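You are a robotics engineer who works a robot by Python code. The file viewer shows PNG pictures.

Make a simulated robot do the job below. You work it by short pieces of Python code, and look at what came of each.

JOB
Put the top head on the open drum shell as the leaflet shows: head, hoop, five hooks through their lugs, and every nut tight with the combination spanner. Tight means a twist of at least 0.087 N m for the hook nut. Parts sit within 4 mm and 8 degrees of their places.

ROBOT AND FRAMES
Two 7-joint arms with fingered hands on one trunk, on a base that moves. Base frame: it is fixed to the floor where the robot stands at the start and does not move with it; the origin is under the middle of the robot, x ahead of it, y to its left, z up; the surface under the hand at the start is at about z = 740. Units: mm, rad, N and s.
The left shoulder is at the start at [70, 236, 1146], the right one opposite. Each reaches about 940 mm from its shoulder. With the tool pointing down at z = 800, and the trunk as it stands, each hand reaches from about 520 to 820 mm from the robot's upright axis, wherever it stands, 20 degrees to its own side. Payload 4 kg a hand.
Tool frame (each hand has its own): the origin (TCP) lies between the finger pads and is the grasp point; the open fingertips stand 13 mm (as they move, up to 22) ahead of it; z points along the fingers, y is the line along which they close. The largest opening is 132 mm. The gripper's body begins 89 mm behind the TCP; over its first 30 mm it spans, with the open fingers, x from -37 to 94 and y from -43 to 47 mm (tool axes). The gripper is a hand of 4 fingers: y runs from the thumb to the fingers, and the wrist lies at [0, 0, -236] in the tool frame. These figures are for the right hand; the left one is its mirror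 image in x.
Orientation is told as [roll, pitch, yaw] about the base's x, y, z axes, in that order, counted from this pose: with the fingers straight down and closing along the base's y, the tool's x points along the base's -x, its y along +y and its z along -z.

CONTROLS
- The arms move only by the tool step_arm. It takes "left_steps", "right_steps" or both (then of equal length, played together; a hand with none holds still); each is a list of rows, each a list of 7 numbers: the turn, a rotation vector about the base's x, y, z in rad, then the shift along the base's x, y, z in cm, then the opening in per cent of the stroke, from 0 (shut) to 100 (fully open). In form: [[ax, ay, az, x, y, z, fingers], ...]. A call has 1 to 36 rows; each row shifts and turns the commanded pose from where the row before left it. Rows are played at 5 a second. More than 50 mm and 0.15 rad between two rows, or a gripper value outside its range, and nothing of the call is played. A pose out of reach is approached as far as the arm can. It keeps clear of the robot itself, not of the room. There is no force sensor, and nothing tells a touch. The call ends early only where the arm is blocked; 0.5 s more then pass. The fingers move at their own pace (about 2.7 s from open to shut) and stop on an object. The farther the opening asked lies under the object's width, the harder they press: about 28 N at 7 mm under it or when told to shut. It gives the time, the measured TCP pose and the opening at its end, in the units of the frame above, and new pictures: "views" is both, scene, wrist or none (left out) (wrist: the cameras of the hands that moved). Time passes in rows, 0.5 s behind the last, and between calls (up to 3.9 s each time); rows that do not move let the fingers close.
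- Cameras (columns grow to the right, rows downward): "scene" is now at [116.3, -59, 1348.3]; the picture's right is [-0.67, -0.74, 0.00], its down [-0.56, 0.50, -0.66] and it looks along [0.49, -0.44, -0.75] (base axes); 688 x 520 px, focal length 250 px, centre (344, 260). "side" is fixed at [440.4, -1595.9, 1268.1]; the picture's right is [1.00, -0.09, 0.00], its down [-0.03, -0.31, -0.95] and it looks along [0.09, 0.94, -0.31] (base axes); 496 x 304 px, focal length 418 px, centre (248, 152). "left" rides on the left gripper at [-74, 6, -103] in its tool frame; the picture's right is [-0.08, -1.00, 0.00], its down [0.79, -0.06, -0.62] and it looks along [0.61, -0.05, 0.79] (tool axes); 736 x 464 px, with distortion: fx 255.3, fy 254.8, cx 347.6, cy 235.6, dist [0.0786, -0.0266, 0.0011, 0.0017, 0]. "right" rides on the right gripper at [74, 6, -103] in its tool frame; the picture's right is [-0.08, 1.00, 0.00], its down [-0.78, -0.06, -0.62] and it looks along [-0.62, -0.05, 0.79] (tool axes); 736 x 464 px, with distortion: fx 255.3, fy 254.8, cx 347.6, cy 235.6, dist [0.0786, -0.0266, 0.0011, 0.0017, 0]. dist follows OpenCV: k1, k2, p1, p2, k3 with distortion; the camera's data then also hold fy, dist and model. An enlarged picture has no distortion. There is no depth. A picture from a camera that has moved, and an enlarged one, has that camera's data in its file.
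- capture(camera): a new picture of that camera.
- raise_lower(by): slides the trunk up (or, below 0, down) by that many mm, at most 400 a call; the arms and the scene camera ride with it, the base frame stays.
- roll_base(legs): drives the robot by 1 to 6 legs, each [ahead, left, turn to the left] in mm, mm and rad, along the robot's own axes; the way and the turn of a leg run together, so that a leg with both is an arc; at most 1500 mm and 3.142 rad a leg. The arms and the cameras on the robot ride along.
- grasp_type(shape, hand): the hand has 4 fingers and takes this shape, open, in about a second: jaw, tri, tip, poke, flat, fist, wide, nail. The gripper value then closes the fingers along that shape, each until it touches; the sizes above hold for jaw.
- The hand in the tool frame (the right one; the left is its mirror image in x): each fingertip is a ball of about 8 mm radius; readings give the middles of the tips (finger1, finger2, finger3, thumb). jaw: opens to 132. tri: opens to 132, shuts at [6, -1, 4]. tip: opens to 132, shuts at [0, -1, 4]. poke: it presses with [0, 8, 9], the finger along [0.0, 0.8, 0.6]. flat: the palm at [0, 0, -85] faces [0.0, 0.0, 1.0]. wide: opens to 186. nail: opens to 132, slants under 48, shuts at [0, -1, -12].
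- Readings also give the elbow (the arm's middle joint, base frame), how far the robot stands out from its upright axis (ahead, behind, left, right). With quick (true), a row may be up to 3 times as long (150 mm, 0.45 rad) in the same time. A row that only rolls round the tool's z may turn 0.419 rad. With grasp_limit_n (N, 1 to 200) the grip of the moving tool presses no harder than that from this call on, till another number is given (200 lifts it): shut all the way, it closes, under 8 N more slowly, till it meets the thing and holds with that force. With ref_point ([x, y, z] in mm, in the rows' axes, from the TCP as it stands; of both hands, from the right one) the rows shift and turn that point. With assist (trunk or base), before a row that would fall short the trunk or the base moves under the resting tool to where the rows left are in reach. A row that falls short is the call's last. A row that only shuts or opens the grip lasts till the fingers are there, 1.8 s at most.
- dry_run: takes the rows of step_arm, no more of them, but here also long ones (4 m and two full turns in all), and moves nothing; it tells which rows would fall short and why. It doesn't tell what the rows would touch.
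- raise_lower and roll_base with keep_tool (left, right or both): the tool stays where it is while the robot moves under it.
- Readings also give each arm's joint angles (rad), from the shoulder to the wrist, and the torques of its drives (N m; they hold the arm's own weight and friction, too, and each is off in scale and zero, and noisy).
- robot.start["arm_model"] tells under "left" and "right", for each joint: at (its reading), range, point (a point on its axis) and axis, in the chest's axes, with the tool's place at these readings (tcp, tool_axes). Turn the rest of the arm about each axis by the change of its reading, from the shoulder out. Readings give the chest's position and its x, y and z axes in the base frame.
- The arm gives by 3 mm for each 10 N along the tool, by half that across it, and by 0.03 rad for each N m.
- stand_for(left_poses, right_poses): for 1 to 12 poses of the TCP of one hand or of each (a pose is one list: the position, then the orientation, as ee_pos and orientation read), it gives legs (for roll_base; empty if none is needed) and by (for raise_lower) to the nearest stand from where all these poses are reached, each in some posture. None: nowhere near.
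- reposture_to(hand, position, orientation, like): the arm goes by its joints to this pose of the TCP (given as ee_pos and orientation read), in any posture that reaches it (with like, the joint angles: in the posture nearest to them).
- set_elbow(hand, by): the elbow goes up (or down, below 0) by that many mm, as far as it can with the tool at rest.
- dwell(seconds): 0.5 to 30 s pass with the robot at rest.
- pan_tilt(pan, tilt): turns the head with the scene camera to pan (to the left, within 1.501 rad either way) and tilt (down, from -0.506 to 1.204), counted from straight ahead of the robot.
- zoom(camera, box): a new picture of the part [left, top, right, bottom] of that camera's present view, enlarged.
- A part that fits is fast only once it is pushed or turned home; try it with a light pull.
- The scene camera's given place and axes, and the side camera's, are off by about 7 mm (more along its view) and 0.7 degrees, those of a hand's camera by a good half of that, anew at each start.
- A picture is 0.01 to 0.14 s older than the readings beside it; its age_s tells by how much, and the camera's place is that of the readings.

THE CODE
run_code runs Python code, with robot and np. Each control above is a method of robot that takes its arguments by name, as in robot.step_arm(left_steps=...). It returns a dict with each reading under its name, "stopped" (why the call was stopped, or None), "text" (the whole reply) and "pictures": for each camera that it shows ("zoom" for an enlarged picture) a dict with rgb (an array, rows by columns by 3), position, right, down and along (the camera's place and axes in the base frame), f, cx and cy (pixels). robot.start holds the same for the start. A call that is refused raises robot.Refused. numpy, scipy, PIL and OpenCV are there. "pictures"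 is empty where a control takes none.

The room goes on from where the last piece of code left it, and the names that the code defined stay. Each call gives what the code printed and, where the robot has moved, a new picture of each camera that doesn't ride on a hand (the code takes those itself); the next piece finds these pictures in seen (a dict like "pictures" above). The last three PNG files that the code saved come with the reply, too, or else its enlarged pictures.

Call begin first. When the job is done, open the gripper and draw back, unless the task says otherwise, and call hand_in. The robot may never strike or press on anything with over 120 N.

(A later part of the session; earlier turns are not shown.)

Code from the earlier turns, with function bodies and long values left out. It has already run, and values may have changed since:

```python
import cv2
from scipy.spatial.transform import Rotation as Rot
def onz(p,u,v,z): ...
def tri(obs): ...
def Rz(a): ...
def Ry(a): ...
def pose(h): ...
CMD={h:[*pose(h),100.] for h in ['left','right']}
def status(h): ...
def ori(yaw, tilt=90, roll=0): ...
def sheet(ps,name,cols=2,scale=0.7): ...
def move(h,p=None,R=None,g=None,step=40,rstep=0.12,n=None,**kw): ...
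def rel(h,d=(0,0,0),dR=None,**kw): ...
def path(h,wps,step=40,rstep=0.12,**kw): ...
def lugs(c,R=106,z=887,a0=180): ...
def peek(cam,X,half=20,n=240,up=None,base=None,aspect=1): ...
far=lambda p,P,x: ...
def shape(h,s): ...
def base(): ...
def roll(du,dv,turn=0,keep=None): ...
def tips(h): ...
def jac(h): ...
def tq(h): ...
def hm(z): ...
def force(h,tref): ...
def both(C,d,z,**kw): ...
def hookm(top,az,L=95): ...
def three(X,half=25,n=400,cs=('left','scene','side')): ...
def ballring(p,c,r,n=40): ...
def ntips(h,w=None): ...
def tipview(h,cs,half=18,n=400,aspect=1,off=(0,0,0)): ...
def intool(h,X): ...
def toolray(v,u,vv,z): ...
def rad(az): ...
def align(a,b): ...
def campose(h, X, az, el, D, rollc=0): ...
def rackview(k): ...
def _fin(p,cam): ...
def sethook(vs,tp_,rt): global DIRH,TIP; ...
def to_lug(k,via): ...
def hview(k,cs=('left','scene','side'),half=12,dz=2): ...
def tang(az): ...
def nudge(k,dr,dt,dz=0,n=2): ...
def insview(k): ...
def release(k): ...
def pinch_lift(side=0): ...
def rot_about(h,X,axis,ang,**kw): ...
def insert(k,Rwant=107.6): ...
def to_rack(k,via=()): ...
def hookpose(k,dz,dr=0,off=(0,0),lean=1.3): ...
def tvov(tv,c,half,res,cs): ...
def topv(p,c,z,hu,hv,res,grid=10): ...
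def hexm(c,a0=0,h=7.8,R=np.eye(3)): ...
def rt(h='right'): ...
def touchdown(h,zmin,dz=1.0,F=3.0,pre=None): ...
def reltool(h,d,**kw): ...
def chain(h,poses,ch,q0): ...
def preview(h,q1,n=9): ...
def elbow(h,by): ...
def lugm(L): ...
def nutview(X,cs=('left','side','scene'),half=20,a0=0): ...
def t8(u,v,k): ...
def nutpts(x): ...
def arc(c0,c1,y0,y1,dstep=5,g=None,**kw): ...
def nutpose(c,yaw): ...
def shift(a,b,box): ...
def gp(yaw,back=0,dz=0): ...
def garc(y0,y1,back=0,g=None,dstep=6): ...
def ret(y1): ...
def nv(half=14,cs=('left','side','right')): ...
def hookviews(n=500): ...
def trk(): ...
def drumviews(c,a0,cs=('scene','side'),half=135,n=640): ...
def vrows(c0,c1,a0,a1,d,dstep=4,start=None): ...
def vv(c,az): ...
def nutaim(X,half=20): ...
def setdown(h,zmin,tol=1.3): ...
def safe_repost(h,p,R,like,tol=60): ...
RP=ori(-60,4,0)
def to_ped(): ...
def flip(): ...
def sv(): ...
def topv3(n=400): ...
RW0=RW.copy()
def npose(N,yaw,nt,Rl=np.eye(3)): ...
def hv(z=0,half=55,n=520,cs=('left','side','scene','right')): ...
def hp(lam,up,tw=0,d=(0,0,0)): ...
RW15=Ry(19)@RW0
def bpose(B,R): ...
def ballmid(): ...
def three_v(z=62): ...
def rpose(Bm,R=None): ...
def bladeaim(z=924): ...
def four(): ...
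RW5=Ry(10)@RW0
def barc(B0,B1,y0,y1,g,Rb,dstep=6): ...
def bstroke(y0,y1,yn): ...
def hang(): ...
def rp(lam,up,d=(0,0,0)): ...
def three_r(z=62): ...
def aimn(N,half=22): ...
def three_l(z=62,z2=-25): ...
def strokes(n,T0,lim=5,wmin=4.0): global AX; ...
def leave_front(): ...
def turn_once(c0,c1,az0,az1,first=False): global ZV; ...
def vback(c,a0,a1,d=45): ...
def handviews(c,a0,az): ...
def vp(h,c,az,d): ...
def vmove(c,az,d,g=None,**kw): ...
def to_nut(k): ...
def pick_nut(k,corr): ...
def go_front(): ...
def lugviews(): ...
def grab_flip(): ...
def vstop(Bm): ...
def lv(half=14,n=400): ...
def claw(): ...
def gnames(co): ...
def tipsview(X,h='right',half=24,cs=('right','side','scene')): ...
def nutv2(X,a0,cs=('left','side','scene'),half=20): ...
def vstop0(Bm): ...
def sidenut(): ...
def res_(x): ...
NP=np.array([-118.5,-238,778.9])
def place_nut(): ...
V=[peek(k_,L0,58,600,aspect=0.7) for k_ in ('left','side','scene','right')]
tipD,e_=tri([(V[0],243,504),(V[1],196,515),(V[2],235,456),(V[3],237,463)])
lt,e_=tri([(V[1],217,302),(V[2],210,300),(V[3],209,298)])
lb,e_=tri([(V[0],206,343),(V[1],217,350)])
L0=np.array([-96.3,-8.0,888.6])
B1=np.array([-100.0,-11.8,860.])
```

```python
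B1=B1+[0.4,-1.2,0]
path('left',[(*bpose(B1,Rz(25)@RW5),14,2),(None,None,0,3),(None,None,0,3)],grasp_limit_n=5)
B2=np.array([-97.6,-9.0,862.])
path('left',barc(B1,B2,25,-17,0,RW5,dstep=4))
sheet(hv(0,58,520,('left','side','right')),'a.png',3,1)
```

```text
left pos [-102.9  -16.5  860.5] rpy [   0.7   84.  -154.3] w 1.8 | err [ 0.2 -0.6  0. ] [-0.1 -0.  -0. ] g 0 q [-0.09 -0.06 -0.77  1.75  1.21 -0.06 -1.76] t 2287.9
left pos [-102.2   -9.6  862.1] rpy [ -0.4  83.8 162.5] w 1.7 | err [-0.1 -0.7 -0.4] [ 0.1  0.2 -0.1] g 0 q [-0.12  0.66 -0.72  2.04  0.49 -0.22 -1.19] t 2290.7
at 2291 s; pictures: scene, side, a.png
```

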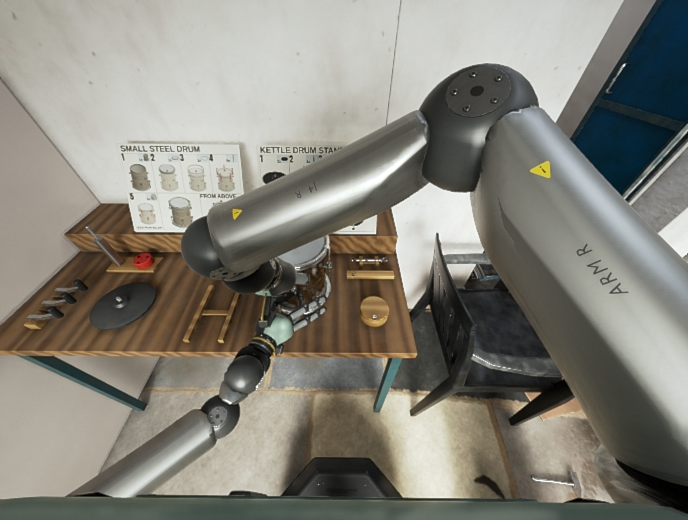

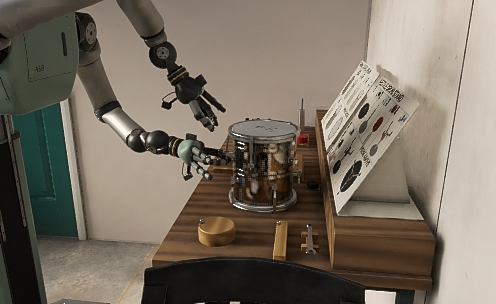

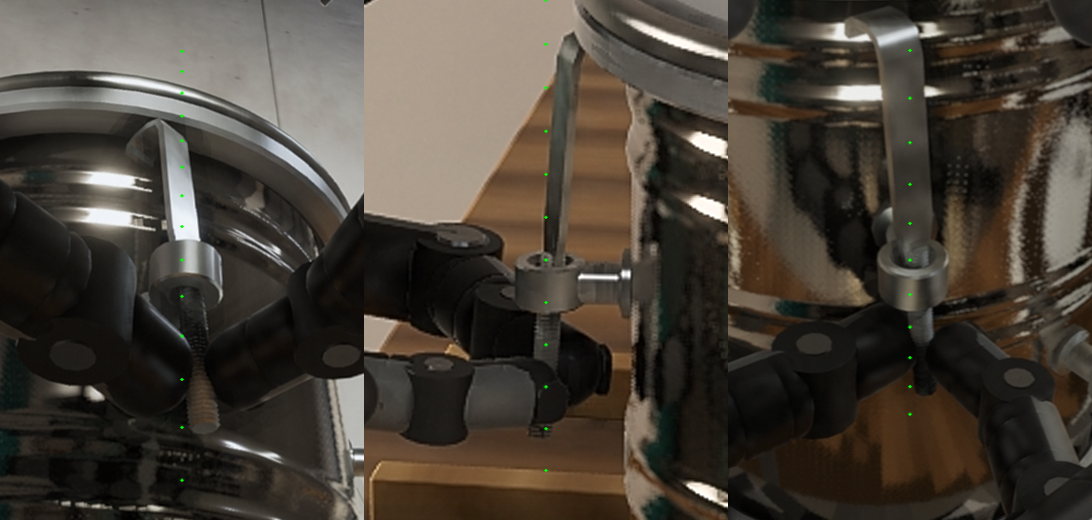

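```python
B2=B2+[1.5,1.8,-2]
move('left',*bpose(B2,Rz(-17)@RW5),n=3,q=True)
move('left',g=14,n=4,q=True)
B1=B2+[-1,0,0]
path('left',barc(B2+[-2,0,0],B1+[-2,0,0],-17,22,14,RW5)+[(*bpose(B1,Rz(22)@RW5),14,2)],q=True)
sheet(aimn(B1)+hv(0,58,420,('left','side','right')),'a.png',3,1)
```

```text
at 2296 s; pictures: scene, side, a.png
```

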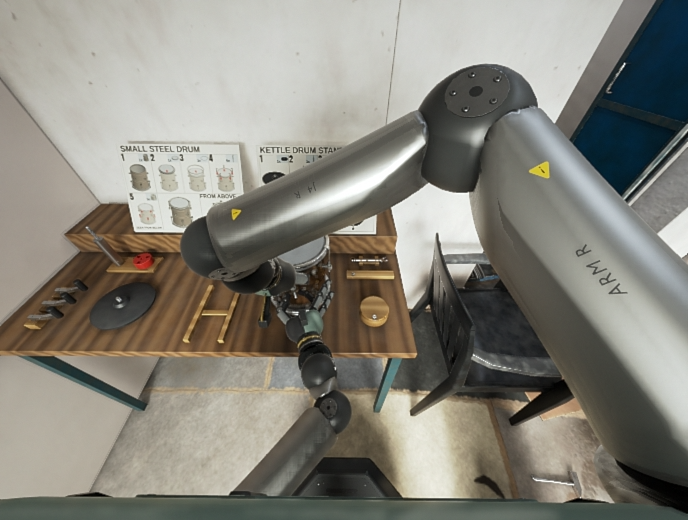

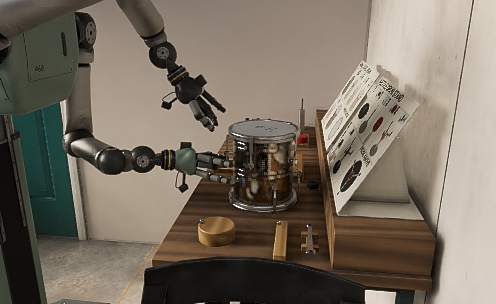

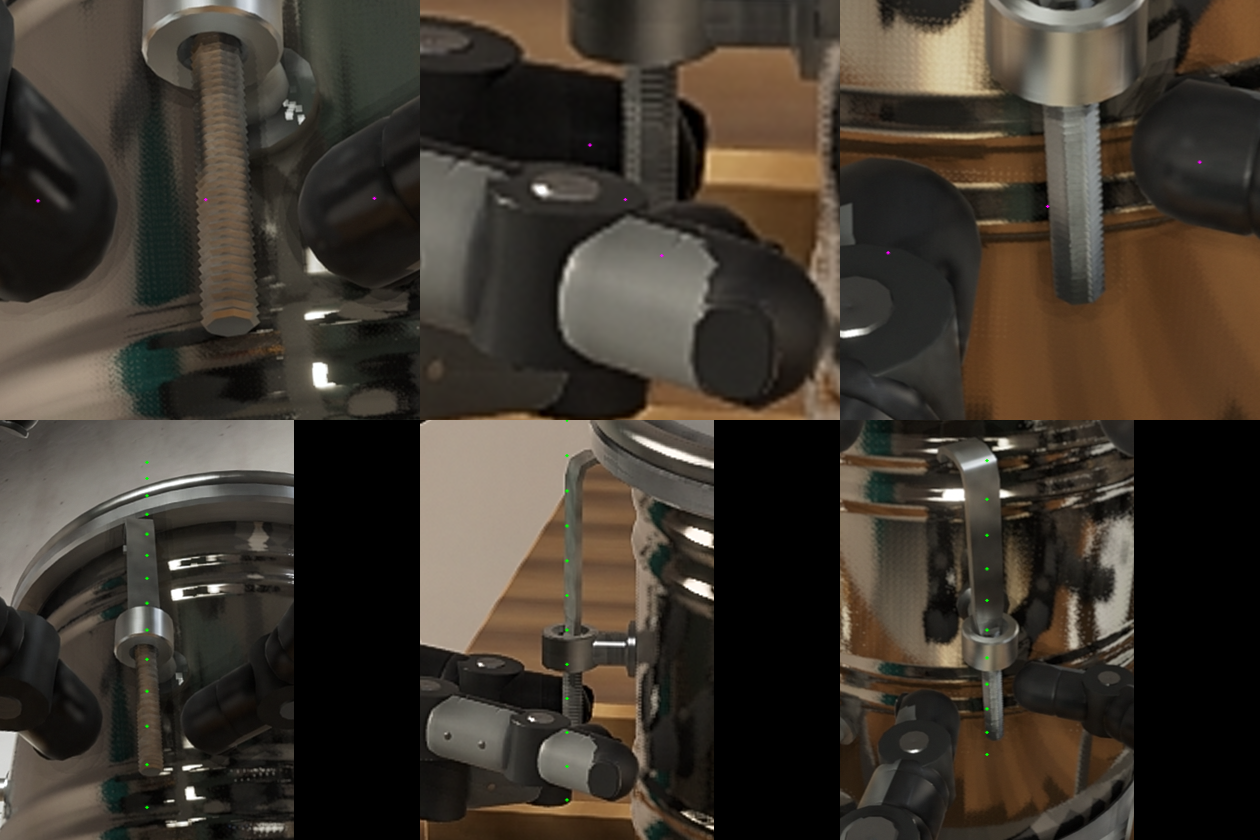

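```python
B1=B1+[0.6,-2.0,0]
path('left',[(*bpose(B1,Rz(22)@RW5),14,2),(None,None,0,3),(None,None,0,3)],grasp_limit_n=5)
B2=B1+[0.3,0.8,1.5]
path('left',barc(B1,B2,22,-2,0,RW5,dstep=4))
sheet(hv(0,58,520,('left','side','right'))+[peek('right',L0+[3,0,45],16,520)],'a.png',4,0.9)
```

```text
left pos [-99.9 -11.4 860.9] rpy [  -2.    83.8 -160.1] w 0.0 | err [0.3 0.5 0.4] [ 0.1  0.2 -0.1] g 0 q [-0.1  -0.01 -0.76  1.79  1.15 -0.1  -1.75] t 2298.7
left pos [-101.6  -10.   861.6] rpy [   2.6   83.9 -179.5] w 0.0 | err [-1.  -0.5 -0.4] [-0.3  0.1 -0.1] g 0 q [-0.15  0.4  -0.74  2.    0.76 -0.26 -1.47] t 2300.4
at 2300 s; pictures: scene, side, a.png
```

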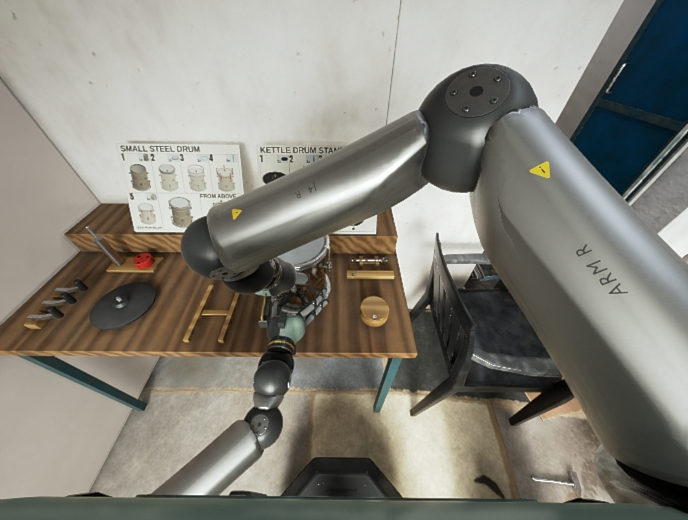

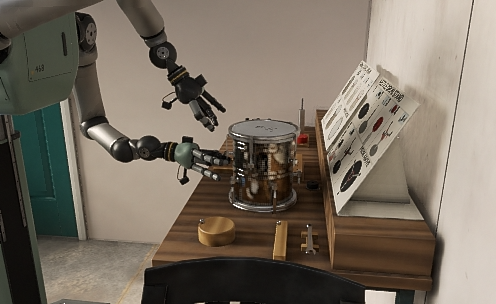

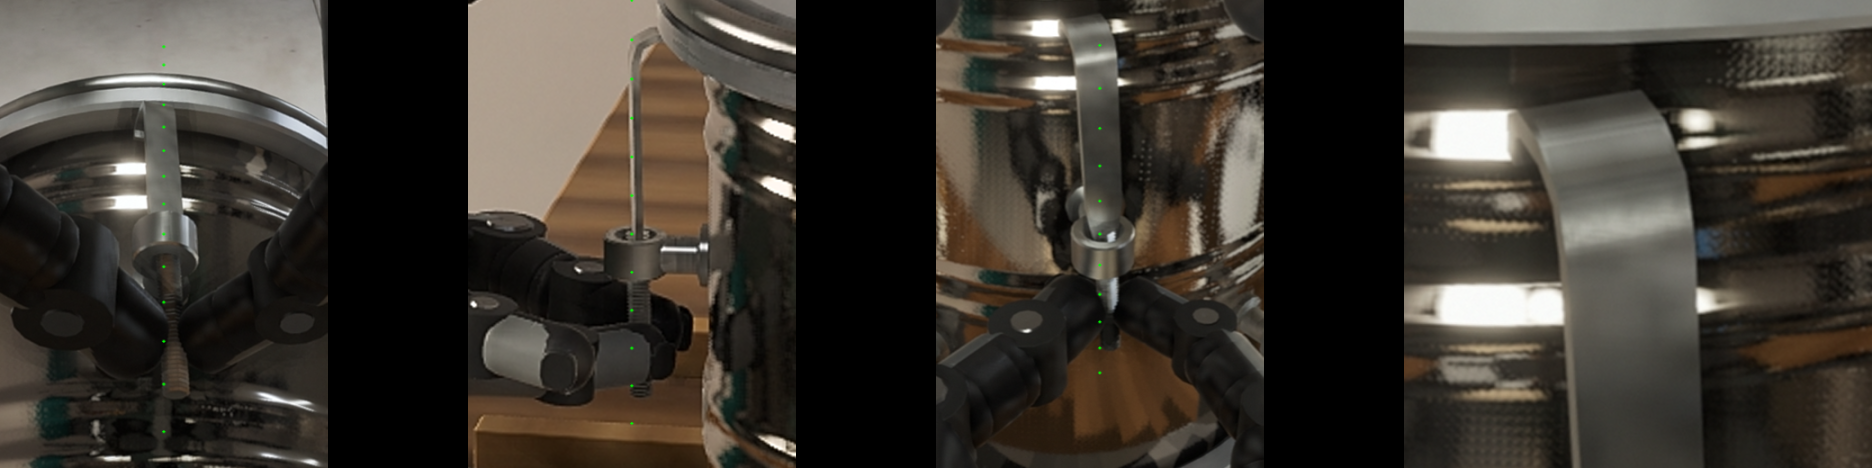

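```python
B3=B2+[0,1.3,-1.5]
path('left',barc(B2,B3,-2,-11,0,RW5,dstep=3),q=True)
move('left',g=14,n=4,q=True)
path('left',[(*bpose(B3+[-25,0,2],Rz(0)@RW5),14,4),(*bpose([-125,-8,903],Rz(5)@Ry(4)@RW0),14,5)])
sheet(hv(10,58,520,('left','side','right'))+[peek('right',L0+[3,0,45],16,520)],'a.png',4,0.9)
```

```text
left pos [-128.6   -8.2  903.8] rpy [  35.6   89.8 -139.7] w 18.7 | err [0.7 1.4 0.8] [-0.1  0.1 -0.3] g 14 q [-0.21  0.31 -0.79  2.07  0.93 -0.13 -1.64] t 2305.5
at 2305 s; pictures: scene, side, a.png
```

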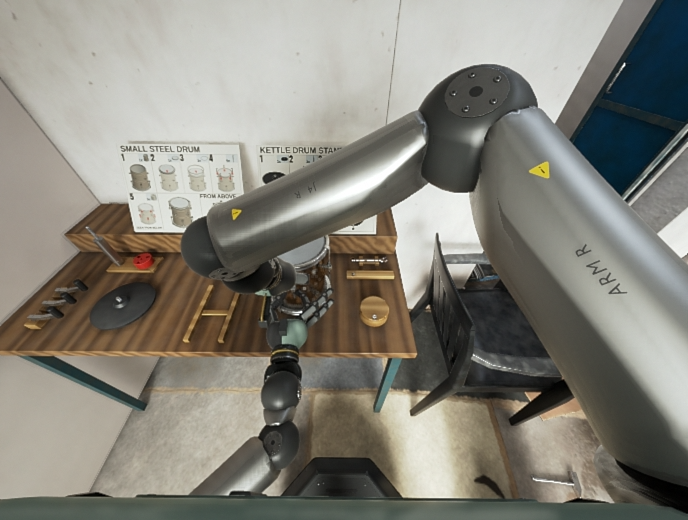

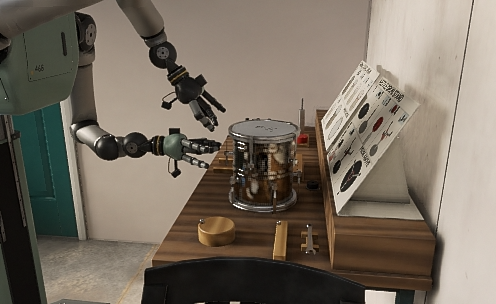

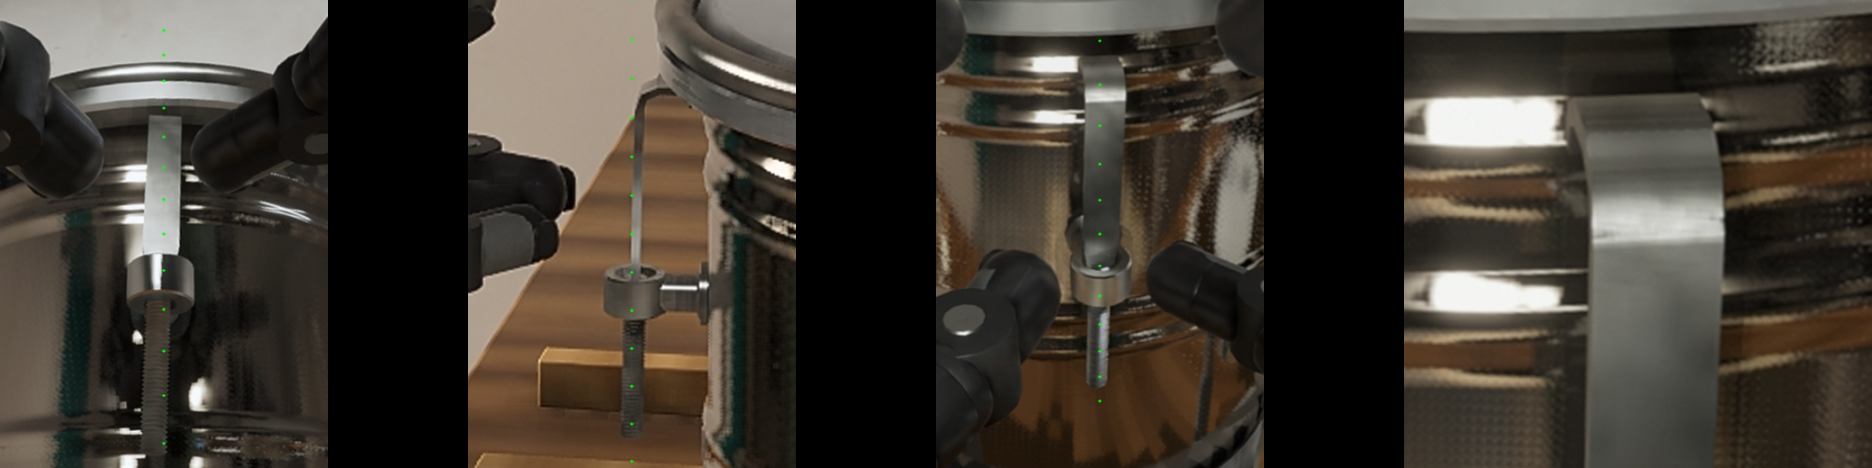

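```python
rel('right',[-12,0,50],step=25,q=True)
RD=Rz(6)@RW5
B1=np.array([-97.2,-8.2,903.])
path('left',[(*bpose(B1+[-12,-1,0],RD),14,3),(*bpose(B1,RD),14,4)])
sheet(aimn(B1),'a.png',3,1)
```

```text
left pos [-101.7   -9.2  903.5] rpy [   0.7   84.2 -173.1] w 18.7 | err [-0.3  0.7  0. ] [-0.1 -0.2  0.2] g 14 q [-0.14  0.24 -0.75  2.07  0.92 -0.3  -1.7 ] t 2308.5
at 2309 s; pictures: scene, side, a.png
```

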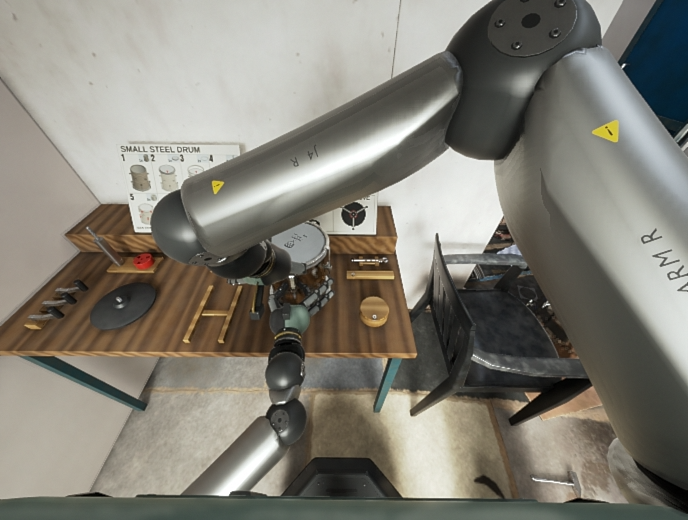

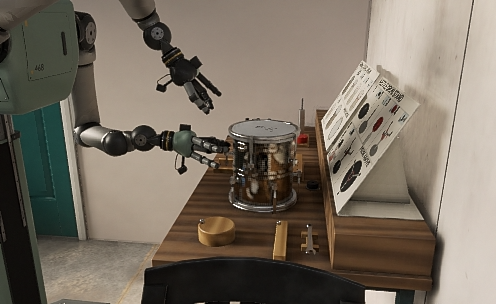

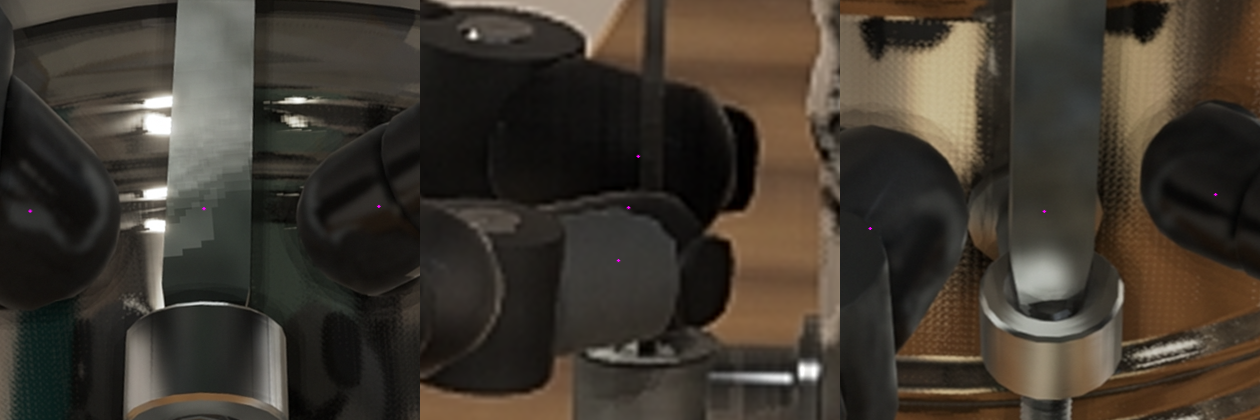

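```python
B1=B1+[0.7,0,0]
path('left',[(*bpose(B1,RD),14,2),(None,None,0,3),(None,None,0,3)],grasp_limit_n=6)
rel('left',[0,0,4],n=3)
def dviews(): return [peek('side',L0+[0,0,25],62,560,aspect=0.6),peek('left',L0+[0,0,10],55,560,aspect=0.6),peek('right',L0+[0,0,35],50,560,aspect=0.6),peek('side',L0+[0,0,-3],16,560)]
sheet(dviews(),'a.png',4,0.85)
```

```text
left pos [-101.    -9.7  903.3] rpy [   0.6   84.2 -173.2] w 5.6 | err [-0.2  0.1 -0.2] [-0.  -0.2  0.2] g 0 q [-0.14  0.24 -0.75  2.06  0.92 -0.3  -1.7 ] t 2311.0
left pos [-101.1   -8.8  907.3] rpy [   0.6   84.2 -173.2] w 5.5 | err [-0.3  1.  -0.2] [-0.  -0.2  0.2] g 0 q [-0.14  0.24 -0.75  2.08  0.92 -0.31 -1.71] t 2312.1
at 2312 s; pictures: scene, side, a.png
```

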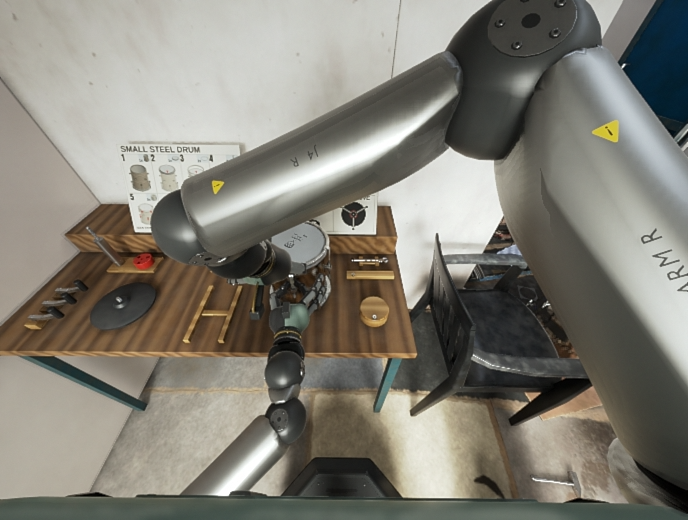

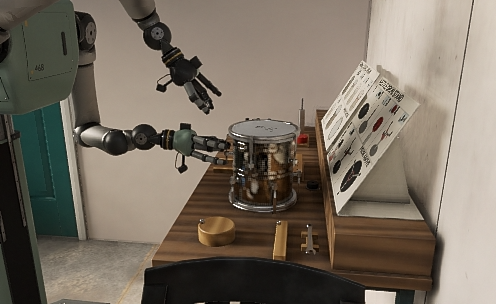

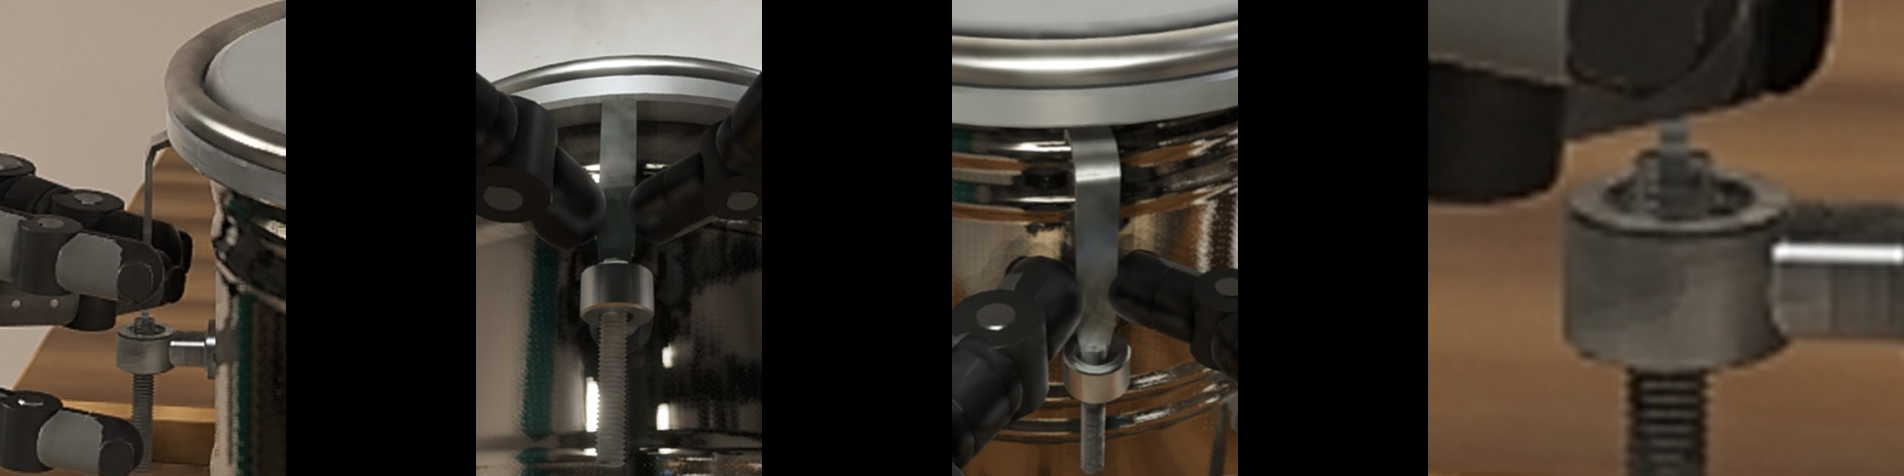

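```python
PD=np.array([-97.0,-8.1,884.5]); pD0=CMD['left'][0]-[0,0,4]; RD0=CMD['left'][1].copy()
def hp2(lam,up,d=(0,0,0)):
    Rr=Rz(5.5)@Ry(-lam)@Rz(-5.5); ax=np.array([0.024,0,1.])
    return PD+np.array(d)+Rr@(pD0-PD+ax*up),Rr@RD0
path('left',[(*hp2(0,1.5),0,2),(*hp2(4,1.2),0,2),(*hp2(8,1.2),0,2),(*hp2(11.5,1.5),0,2)])
sheet(dviews(),'a.png',4,0.85)
```

```text
left pos [-105.5   -8.8  902.6] rpy [-179.6   84.7    6.6] w 5.5 | err [-0.8  1.4 -1.2] [0.1 0.2 0.1] g 0 q [-0.15  0.27 -0.78  1.94  0.92 -0.02 -1.58] t 2313.9
at 2314 s; pictures: scene, side, a.png
```

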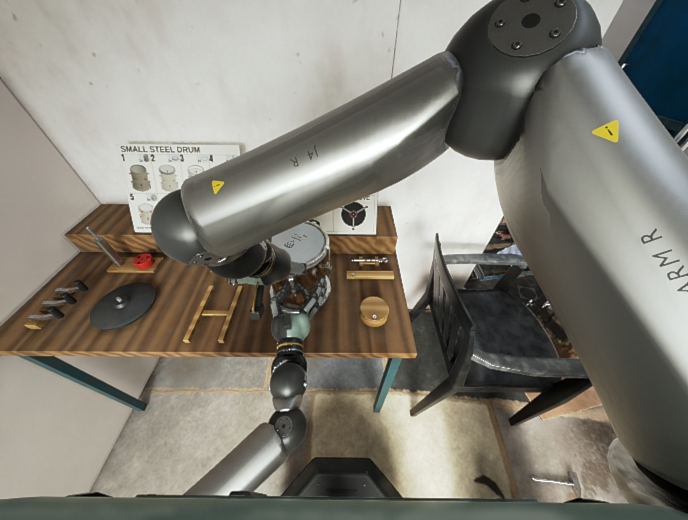

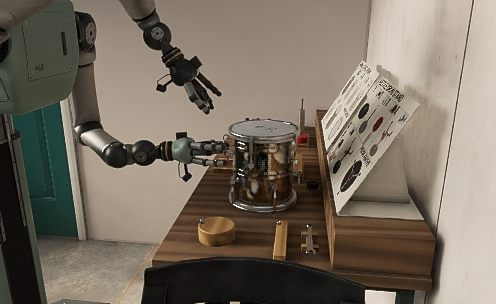

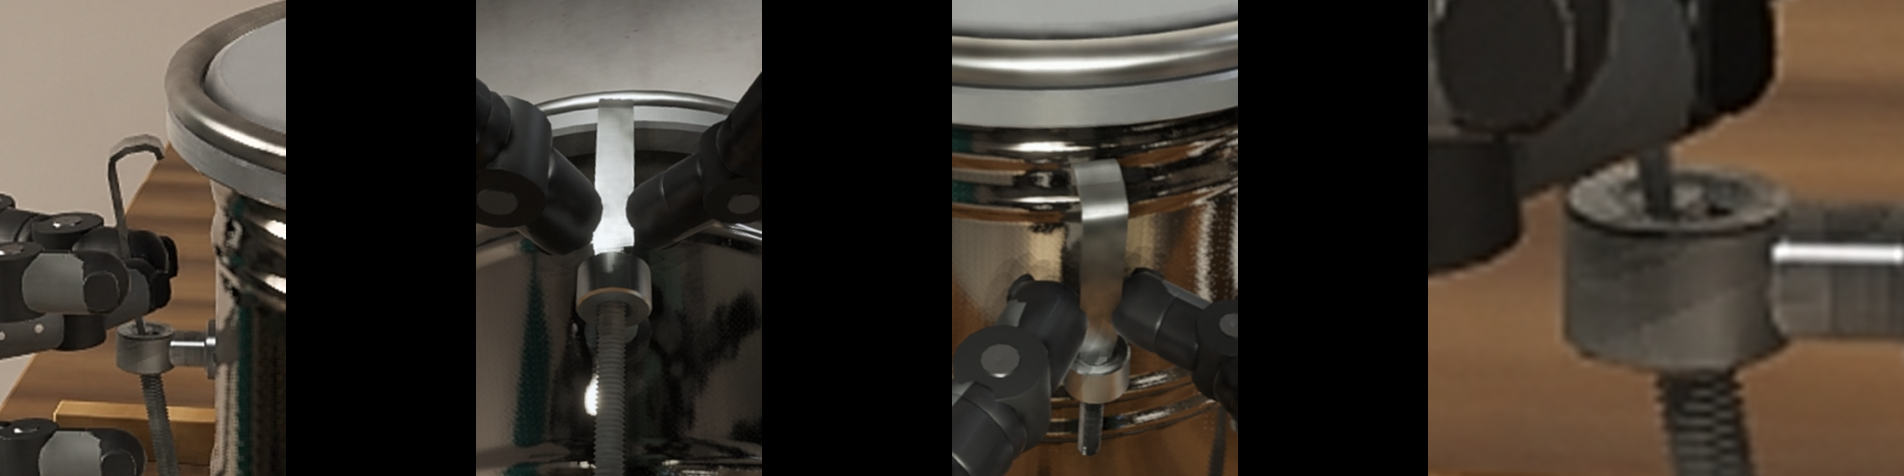

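```python
path('left',[(*hp2(12.5,3),0,2),(*hp2(12.5,12),0,4),(*hp2(11,22),0,4),(*hp2(10,30),0,3)])
sheet(dviews(),'a.png',4,0.85)
```

```text
left pos [-107.8   -9.7  932. ] rpy [177.7  85.8   3.8] w 5.5 | err [ 0.6  0.9 -0.2] [-0.1 -0.2  0.1] g 0 q [-0.15  0.27 -0.78  2.05  0.93 -0.1  -1.66] t 2316.8
at 2317 s; pictures: scene, side, a.png
```

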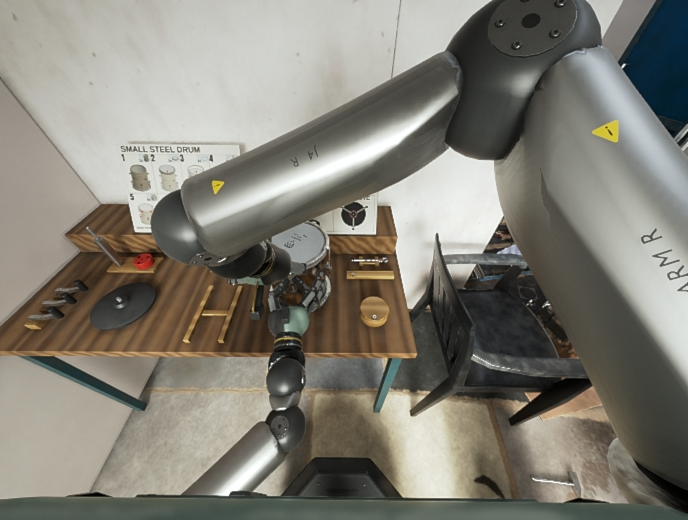

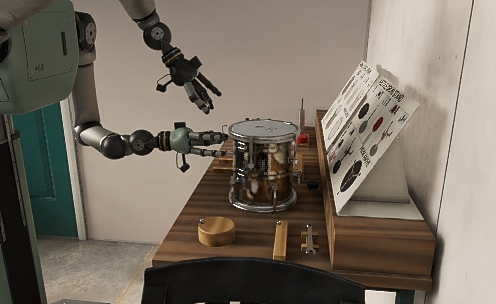

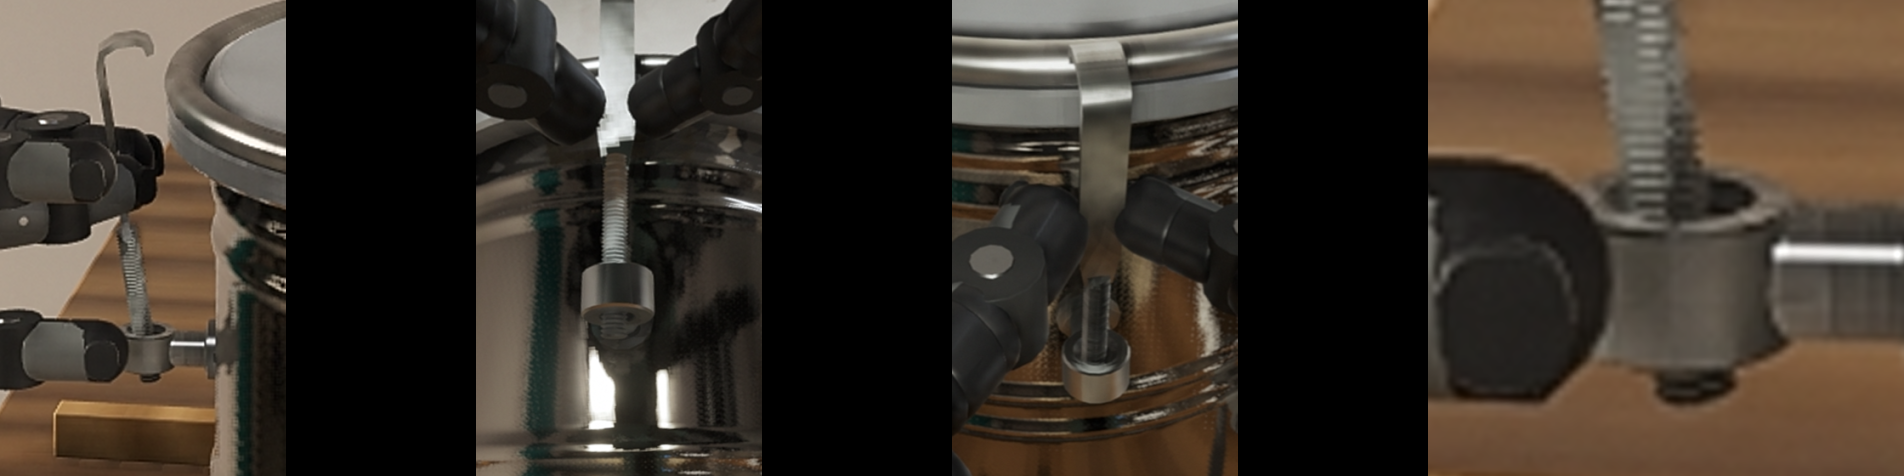

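```python
path('left',[(*hp2(7,29.5),0,2),(*hp2(3,29.5),0,2),(*hp2(0,29.3),0,2)])
sheet(dviews()[:3]+[peek('side',L0+[6,0,72],18,560)],'a.png',4,0.85)
```

```text
left pos [-98.5  -9.9 931.6] rpy [   2.8   84.2 -171.2] w 5.5 | err [ 1.6 -0.  -1.2] [-0.3 -0.3  0.1] g 0 q [-0.12  0.24 -0.76  2.14  0.95 -0.37 -1.78] t 2318.4
at 2318 s; pictures: scene, side, a.png
```

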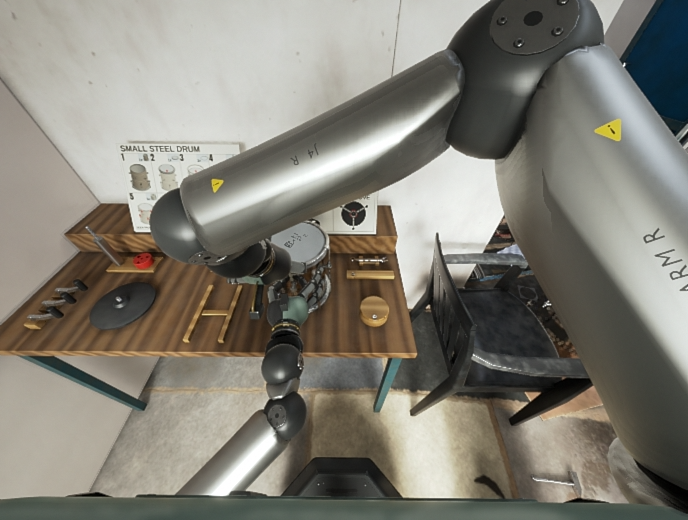

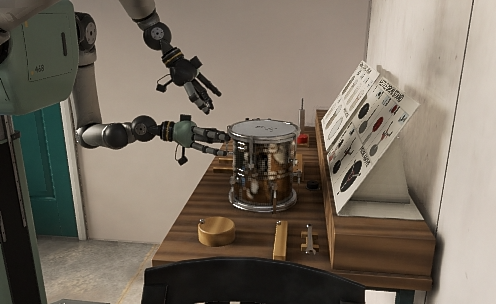

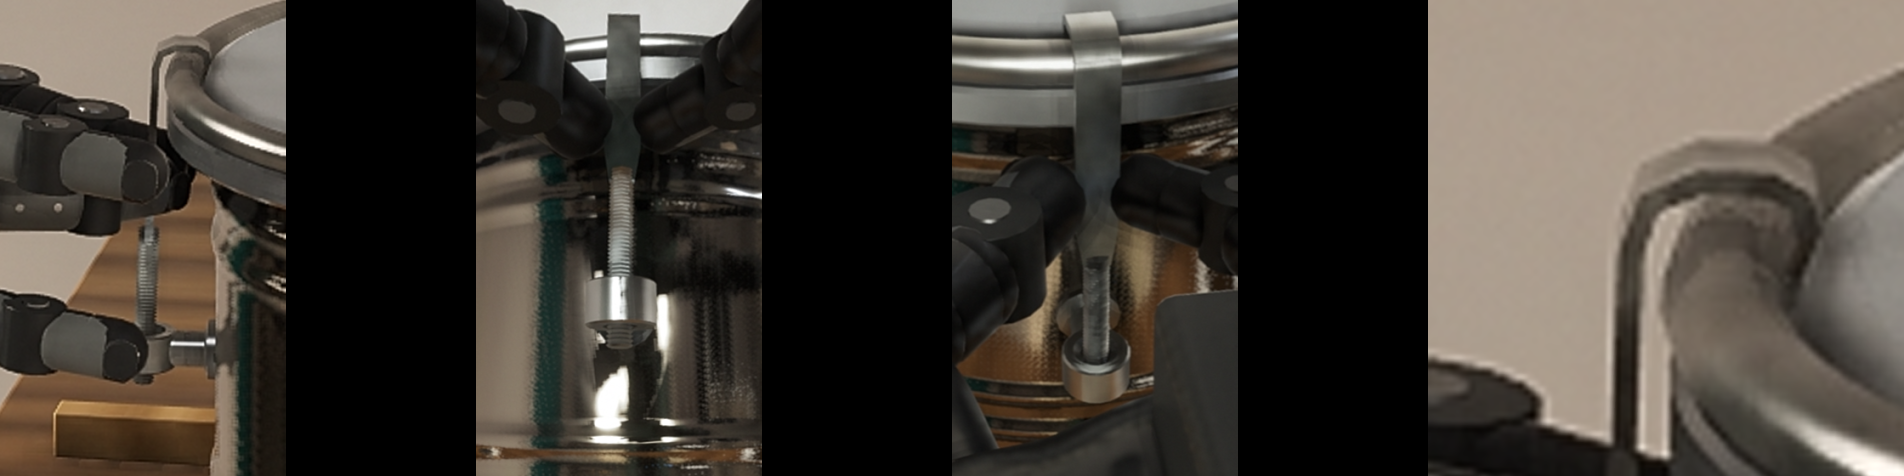

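```python
path('left',[(*hp2(-0.3,26.5),0,2),(*hp2(-0.3,25.3),0,2)])
a=peek('side',L0+[6,0,72],18,560)
move('left',g=14,n=4,q=True); reltool('left',[0,0,-30],n=4,q=True)
sheet(dviews()[:2]+[a,peek('side',L0+[6,0,72],18,560)],'a.png',4,0.85)
```

```text
left pos [-98.3  -8.9 928.5] rpy [  -1.4   83.7 -175.4] w 5.5 | err [ 1.6  0.9 -0.3] [0.2 0.  0.1] g 0 q [-0.12  0.23 -0.76  2.14  0.95 -0.37 -1.78] t 2319.5
at 2323 s; pictures: scene, side, a.png
```

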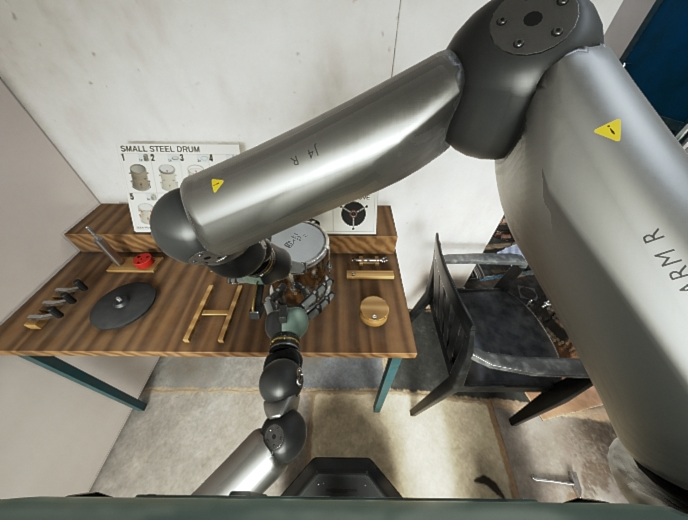

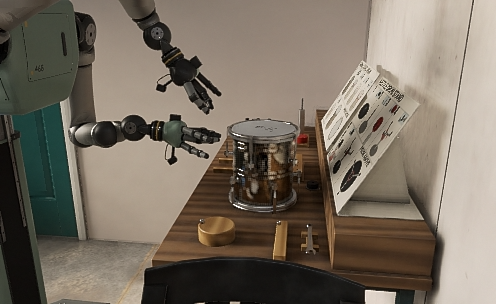

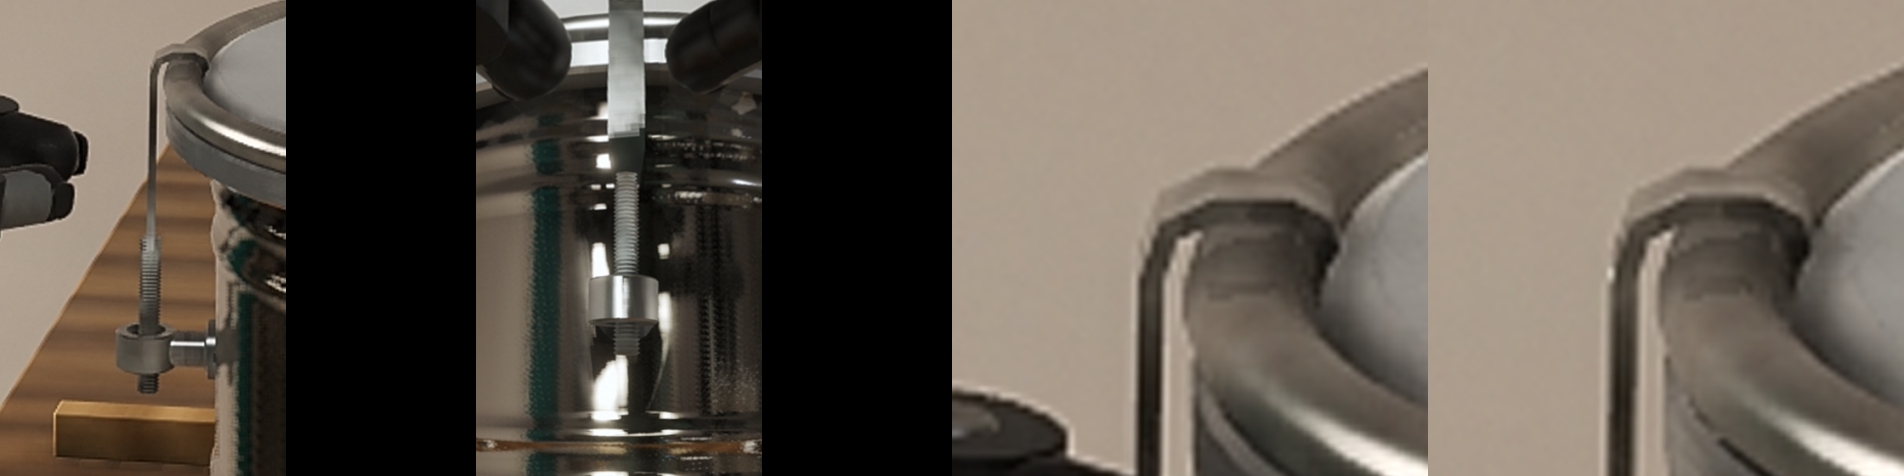

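```python
rel('right',[0,0,25],q=True); move('right',g=0,n=8,q=True,grasp_limit_n=30)
RW=RW0
move('left',[-175,0,885],RW,g=15,step=25)
to_ped()
sheet(nutv2(NP,0),'a.png',cols=3,scale=1)
```

```text
left pos [-174.4    1.3  885.4] rpy [177.1  85.9  -3.1] w 19.4 | err [0.6 1.3 0.4] [-0.2 -0.1 -0.2] g 15 q [-0.31  0.44 -0.82  2.07  0.91  0.05 -1.51] t 2328.1
left pos [-135.2 -206.5  820.1] rpy [ -5.7 -85.9 -54.1] w 19.8 | err [ 0.8  1.3 -1.2] [-0.1  0.4  0.3] g 15 q [ 0.08  0.4  -0.6   1.68 -0.43  0.14  1.89] t 2334.6
left pos [-119.6 -234.3  793. ] rpy [ -3.2 -86.  -56.5] w 19.8 | err [ 0.6 -0.4 -0.2] [-0.1  0.2  0.3] g 15 q [ 0.14  0.32 -0.67  1.53 -0.39  0.18  1.84] t 2335.8
at 2336 s; pictures: scene, side, a.png
```

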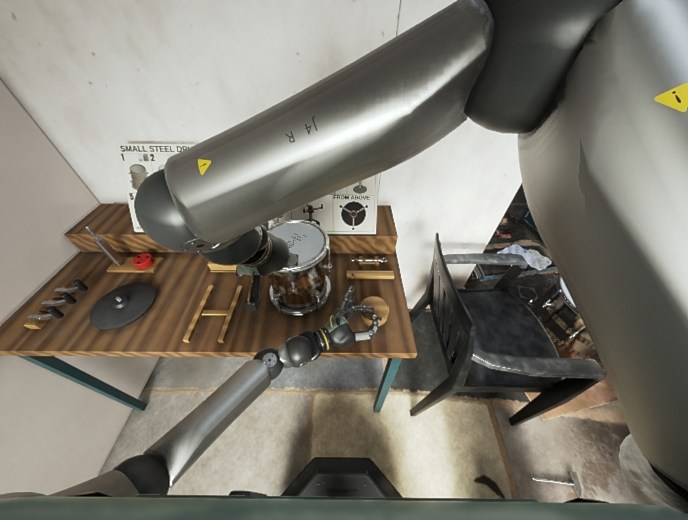

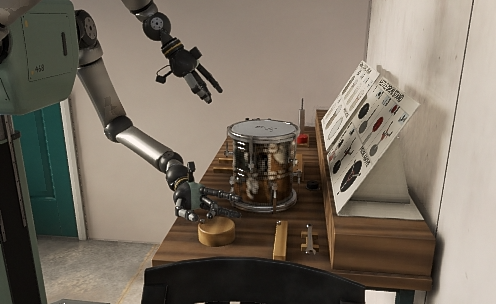

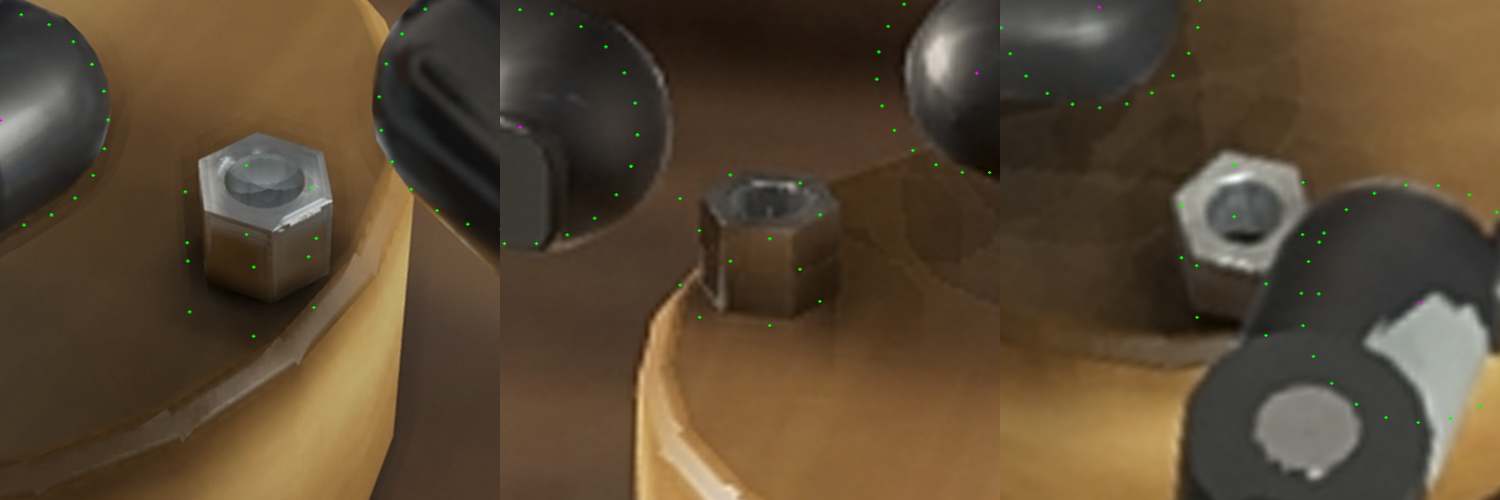

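```python
v_=peek('left',NP,20,500); XN=onz(v_,265,181,783); XN[2]=778.9; print(XN)
def aim_ped(XN,R_):
    e_=pose('left')[0]-CMD['left'][0]
    p_=XN-R_@np.array([0,-1.8,5.2]); p_[2]=792
    move('left',p_-[e_[0],e_[1],0],R_,step=3,q=True)
    rel('left',[0,0,-6],n=2,q=True); setdown('left',782.9); status('left')
aim_ped(XN,RP)
sheet(nutv2(XN,0),'a.png',cols=3,scale=1)
```

```text
[-117.944 -241.796  778.9  ]
z 785.0 784.5 f -0.5 | z 784.0 782.7 f 0.2 | z 783.0 783.5 f 2.5 | 
left pos [-118.6 -236.5  783.5] rpy [ -2.1 -85.9 -57.6] w 19.9 | err [ 1.  -0.5  0.5] [0.  0.2 0.3] g 15 q [ 0.15  0.31 -0.67  1.49 -0.39  0.21  1.82] t 2338.5
at 2338 s; pictures: scene, side, a.png
```

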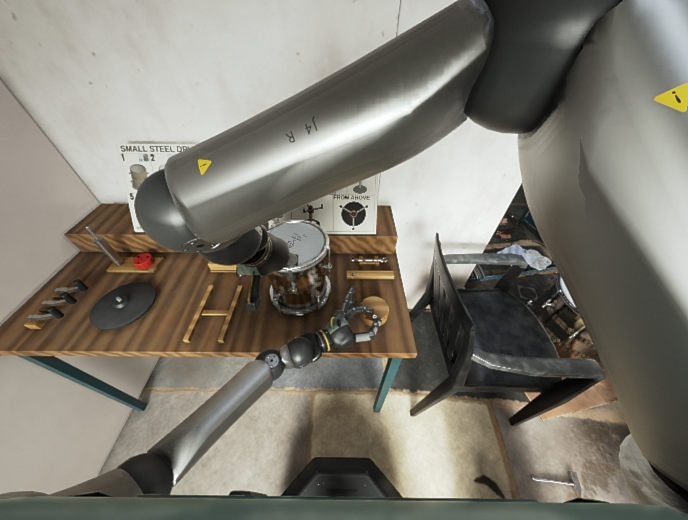

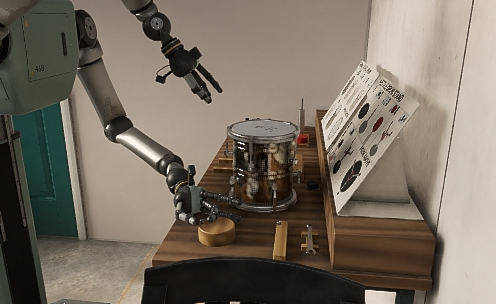

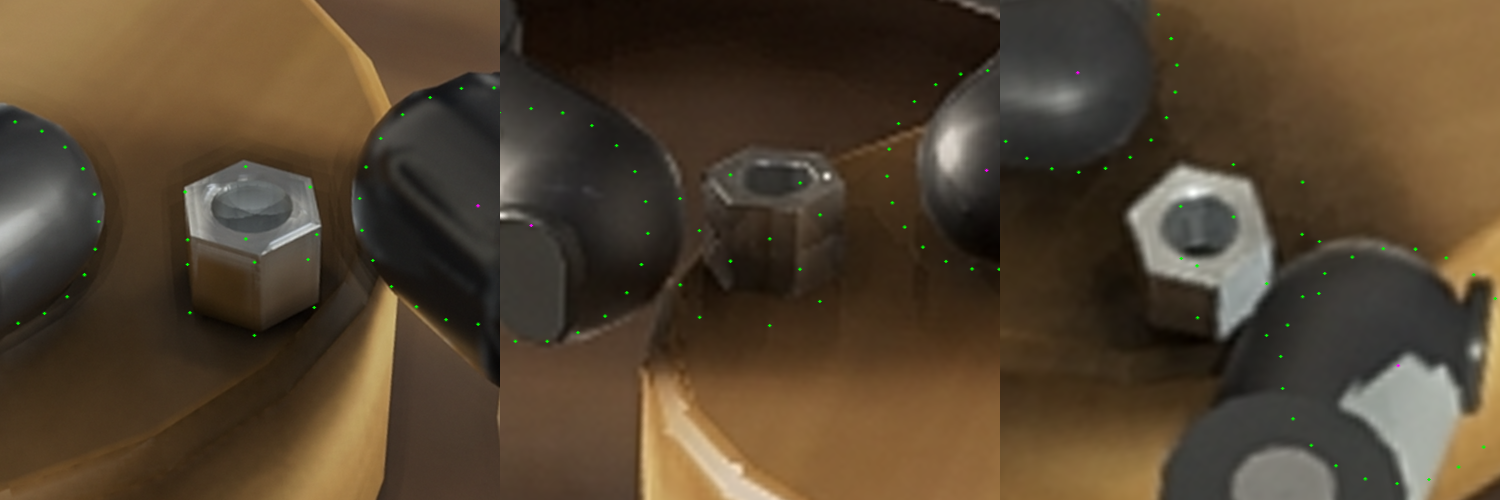

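```python
reltool('left',[0,-1.5,-0.6],n=2,q=True); move('left',g=10,n=3,q=True)
a=nutv2(XN,0,cs=('left',))
rel('left',[0,0,-0.8],n=1,q=True)
sheet([cv2.resize(a[0],(400,400))]+grab_flip(),'a.png',cols=5,scale=0.9)
```

```text
left pos [-120.  -235.5  796.3] rpy [ -3.5 -85.9 -56.2] w 10.0 | err [1.2 0.8 0.1] [-0.1  0.2  0.3] g 0 q [ 0.14  0.32 -0.66  1.54 -0.4   0.17  1.84] t 2344.4
gap 7.3
left pos [-173.5   -8.9  874.5] rpy [179.6  85.9  -0.5] w 10.1 | err [ 1.5  1.1 -0.5] [-0.  -0.1 -0.1] g 0 q [-0.31  0.41 -0.83  2.03  0.91  0.08 -1.51] t 2351.1
[[-23.5  89.5  -3.3]
 [  0.3  11.8   5.3]
 [ 22.9  89.5  -3.2]
 [  0.1 -12.8   2.7]]
left pos [-131.9   -2.4  861.7] rpy [176.6  85.9  -3.3] w 10.1 | err [ 3.1 -0.4 -0.3] [-0.2 -0.1  0.1] g 0 q [-0.22  0.39 -0.78  1.92  0.86  0.05 -1.44] t 2352.1
at 2352 s; pictures: scene, side, a.png
```

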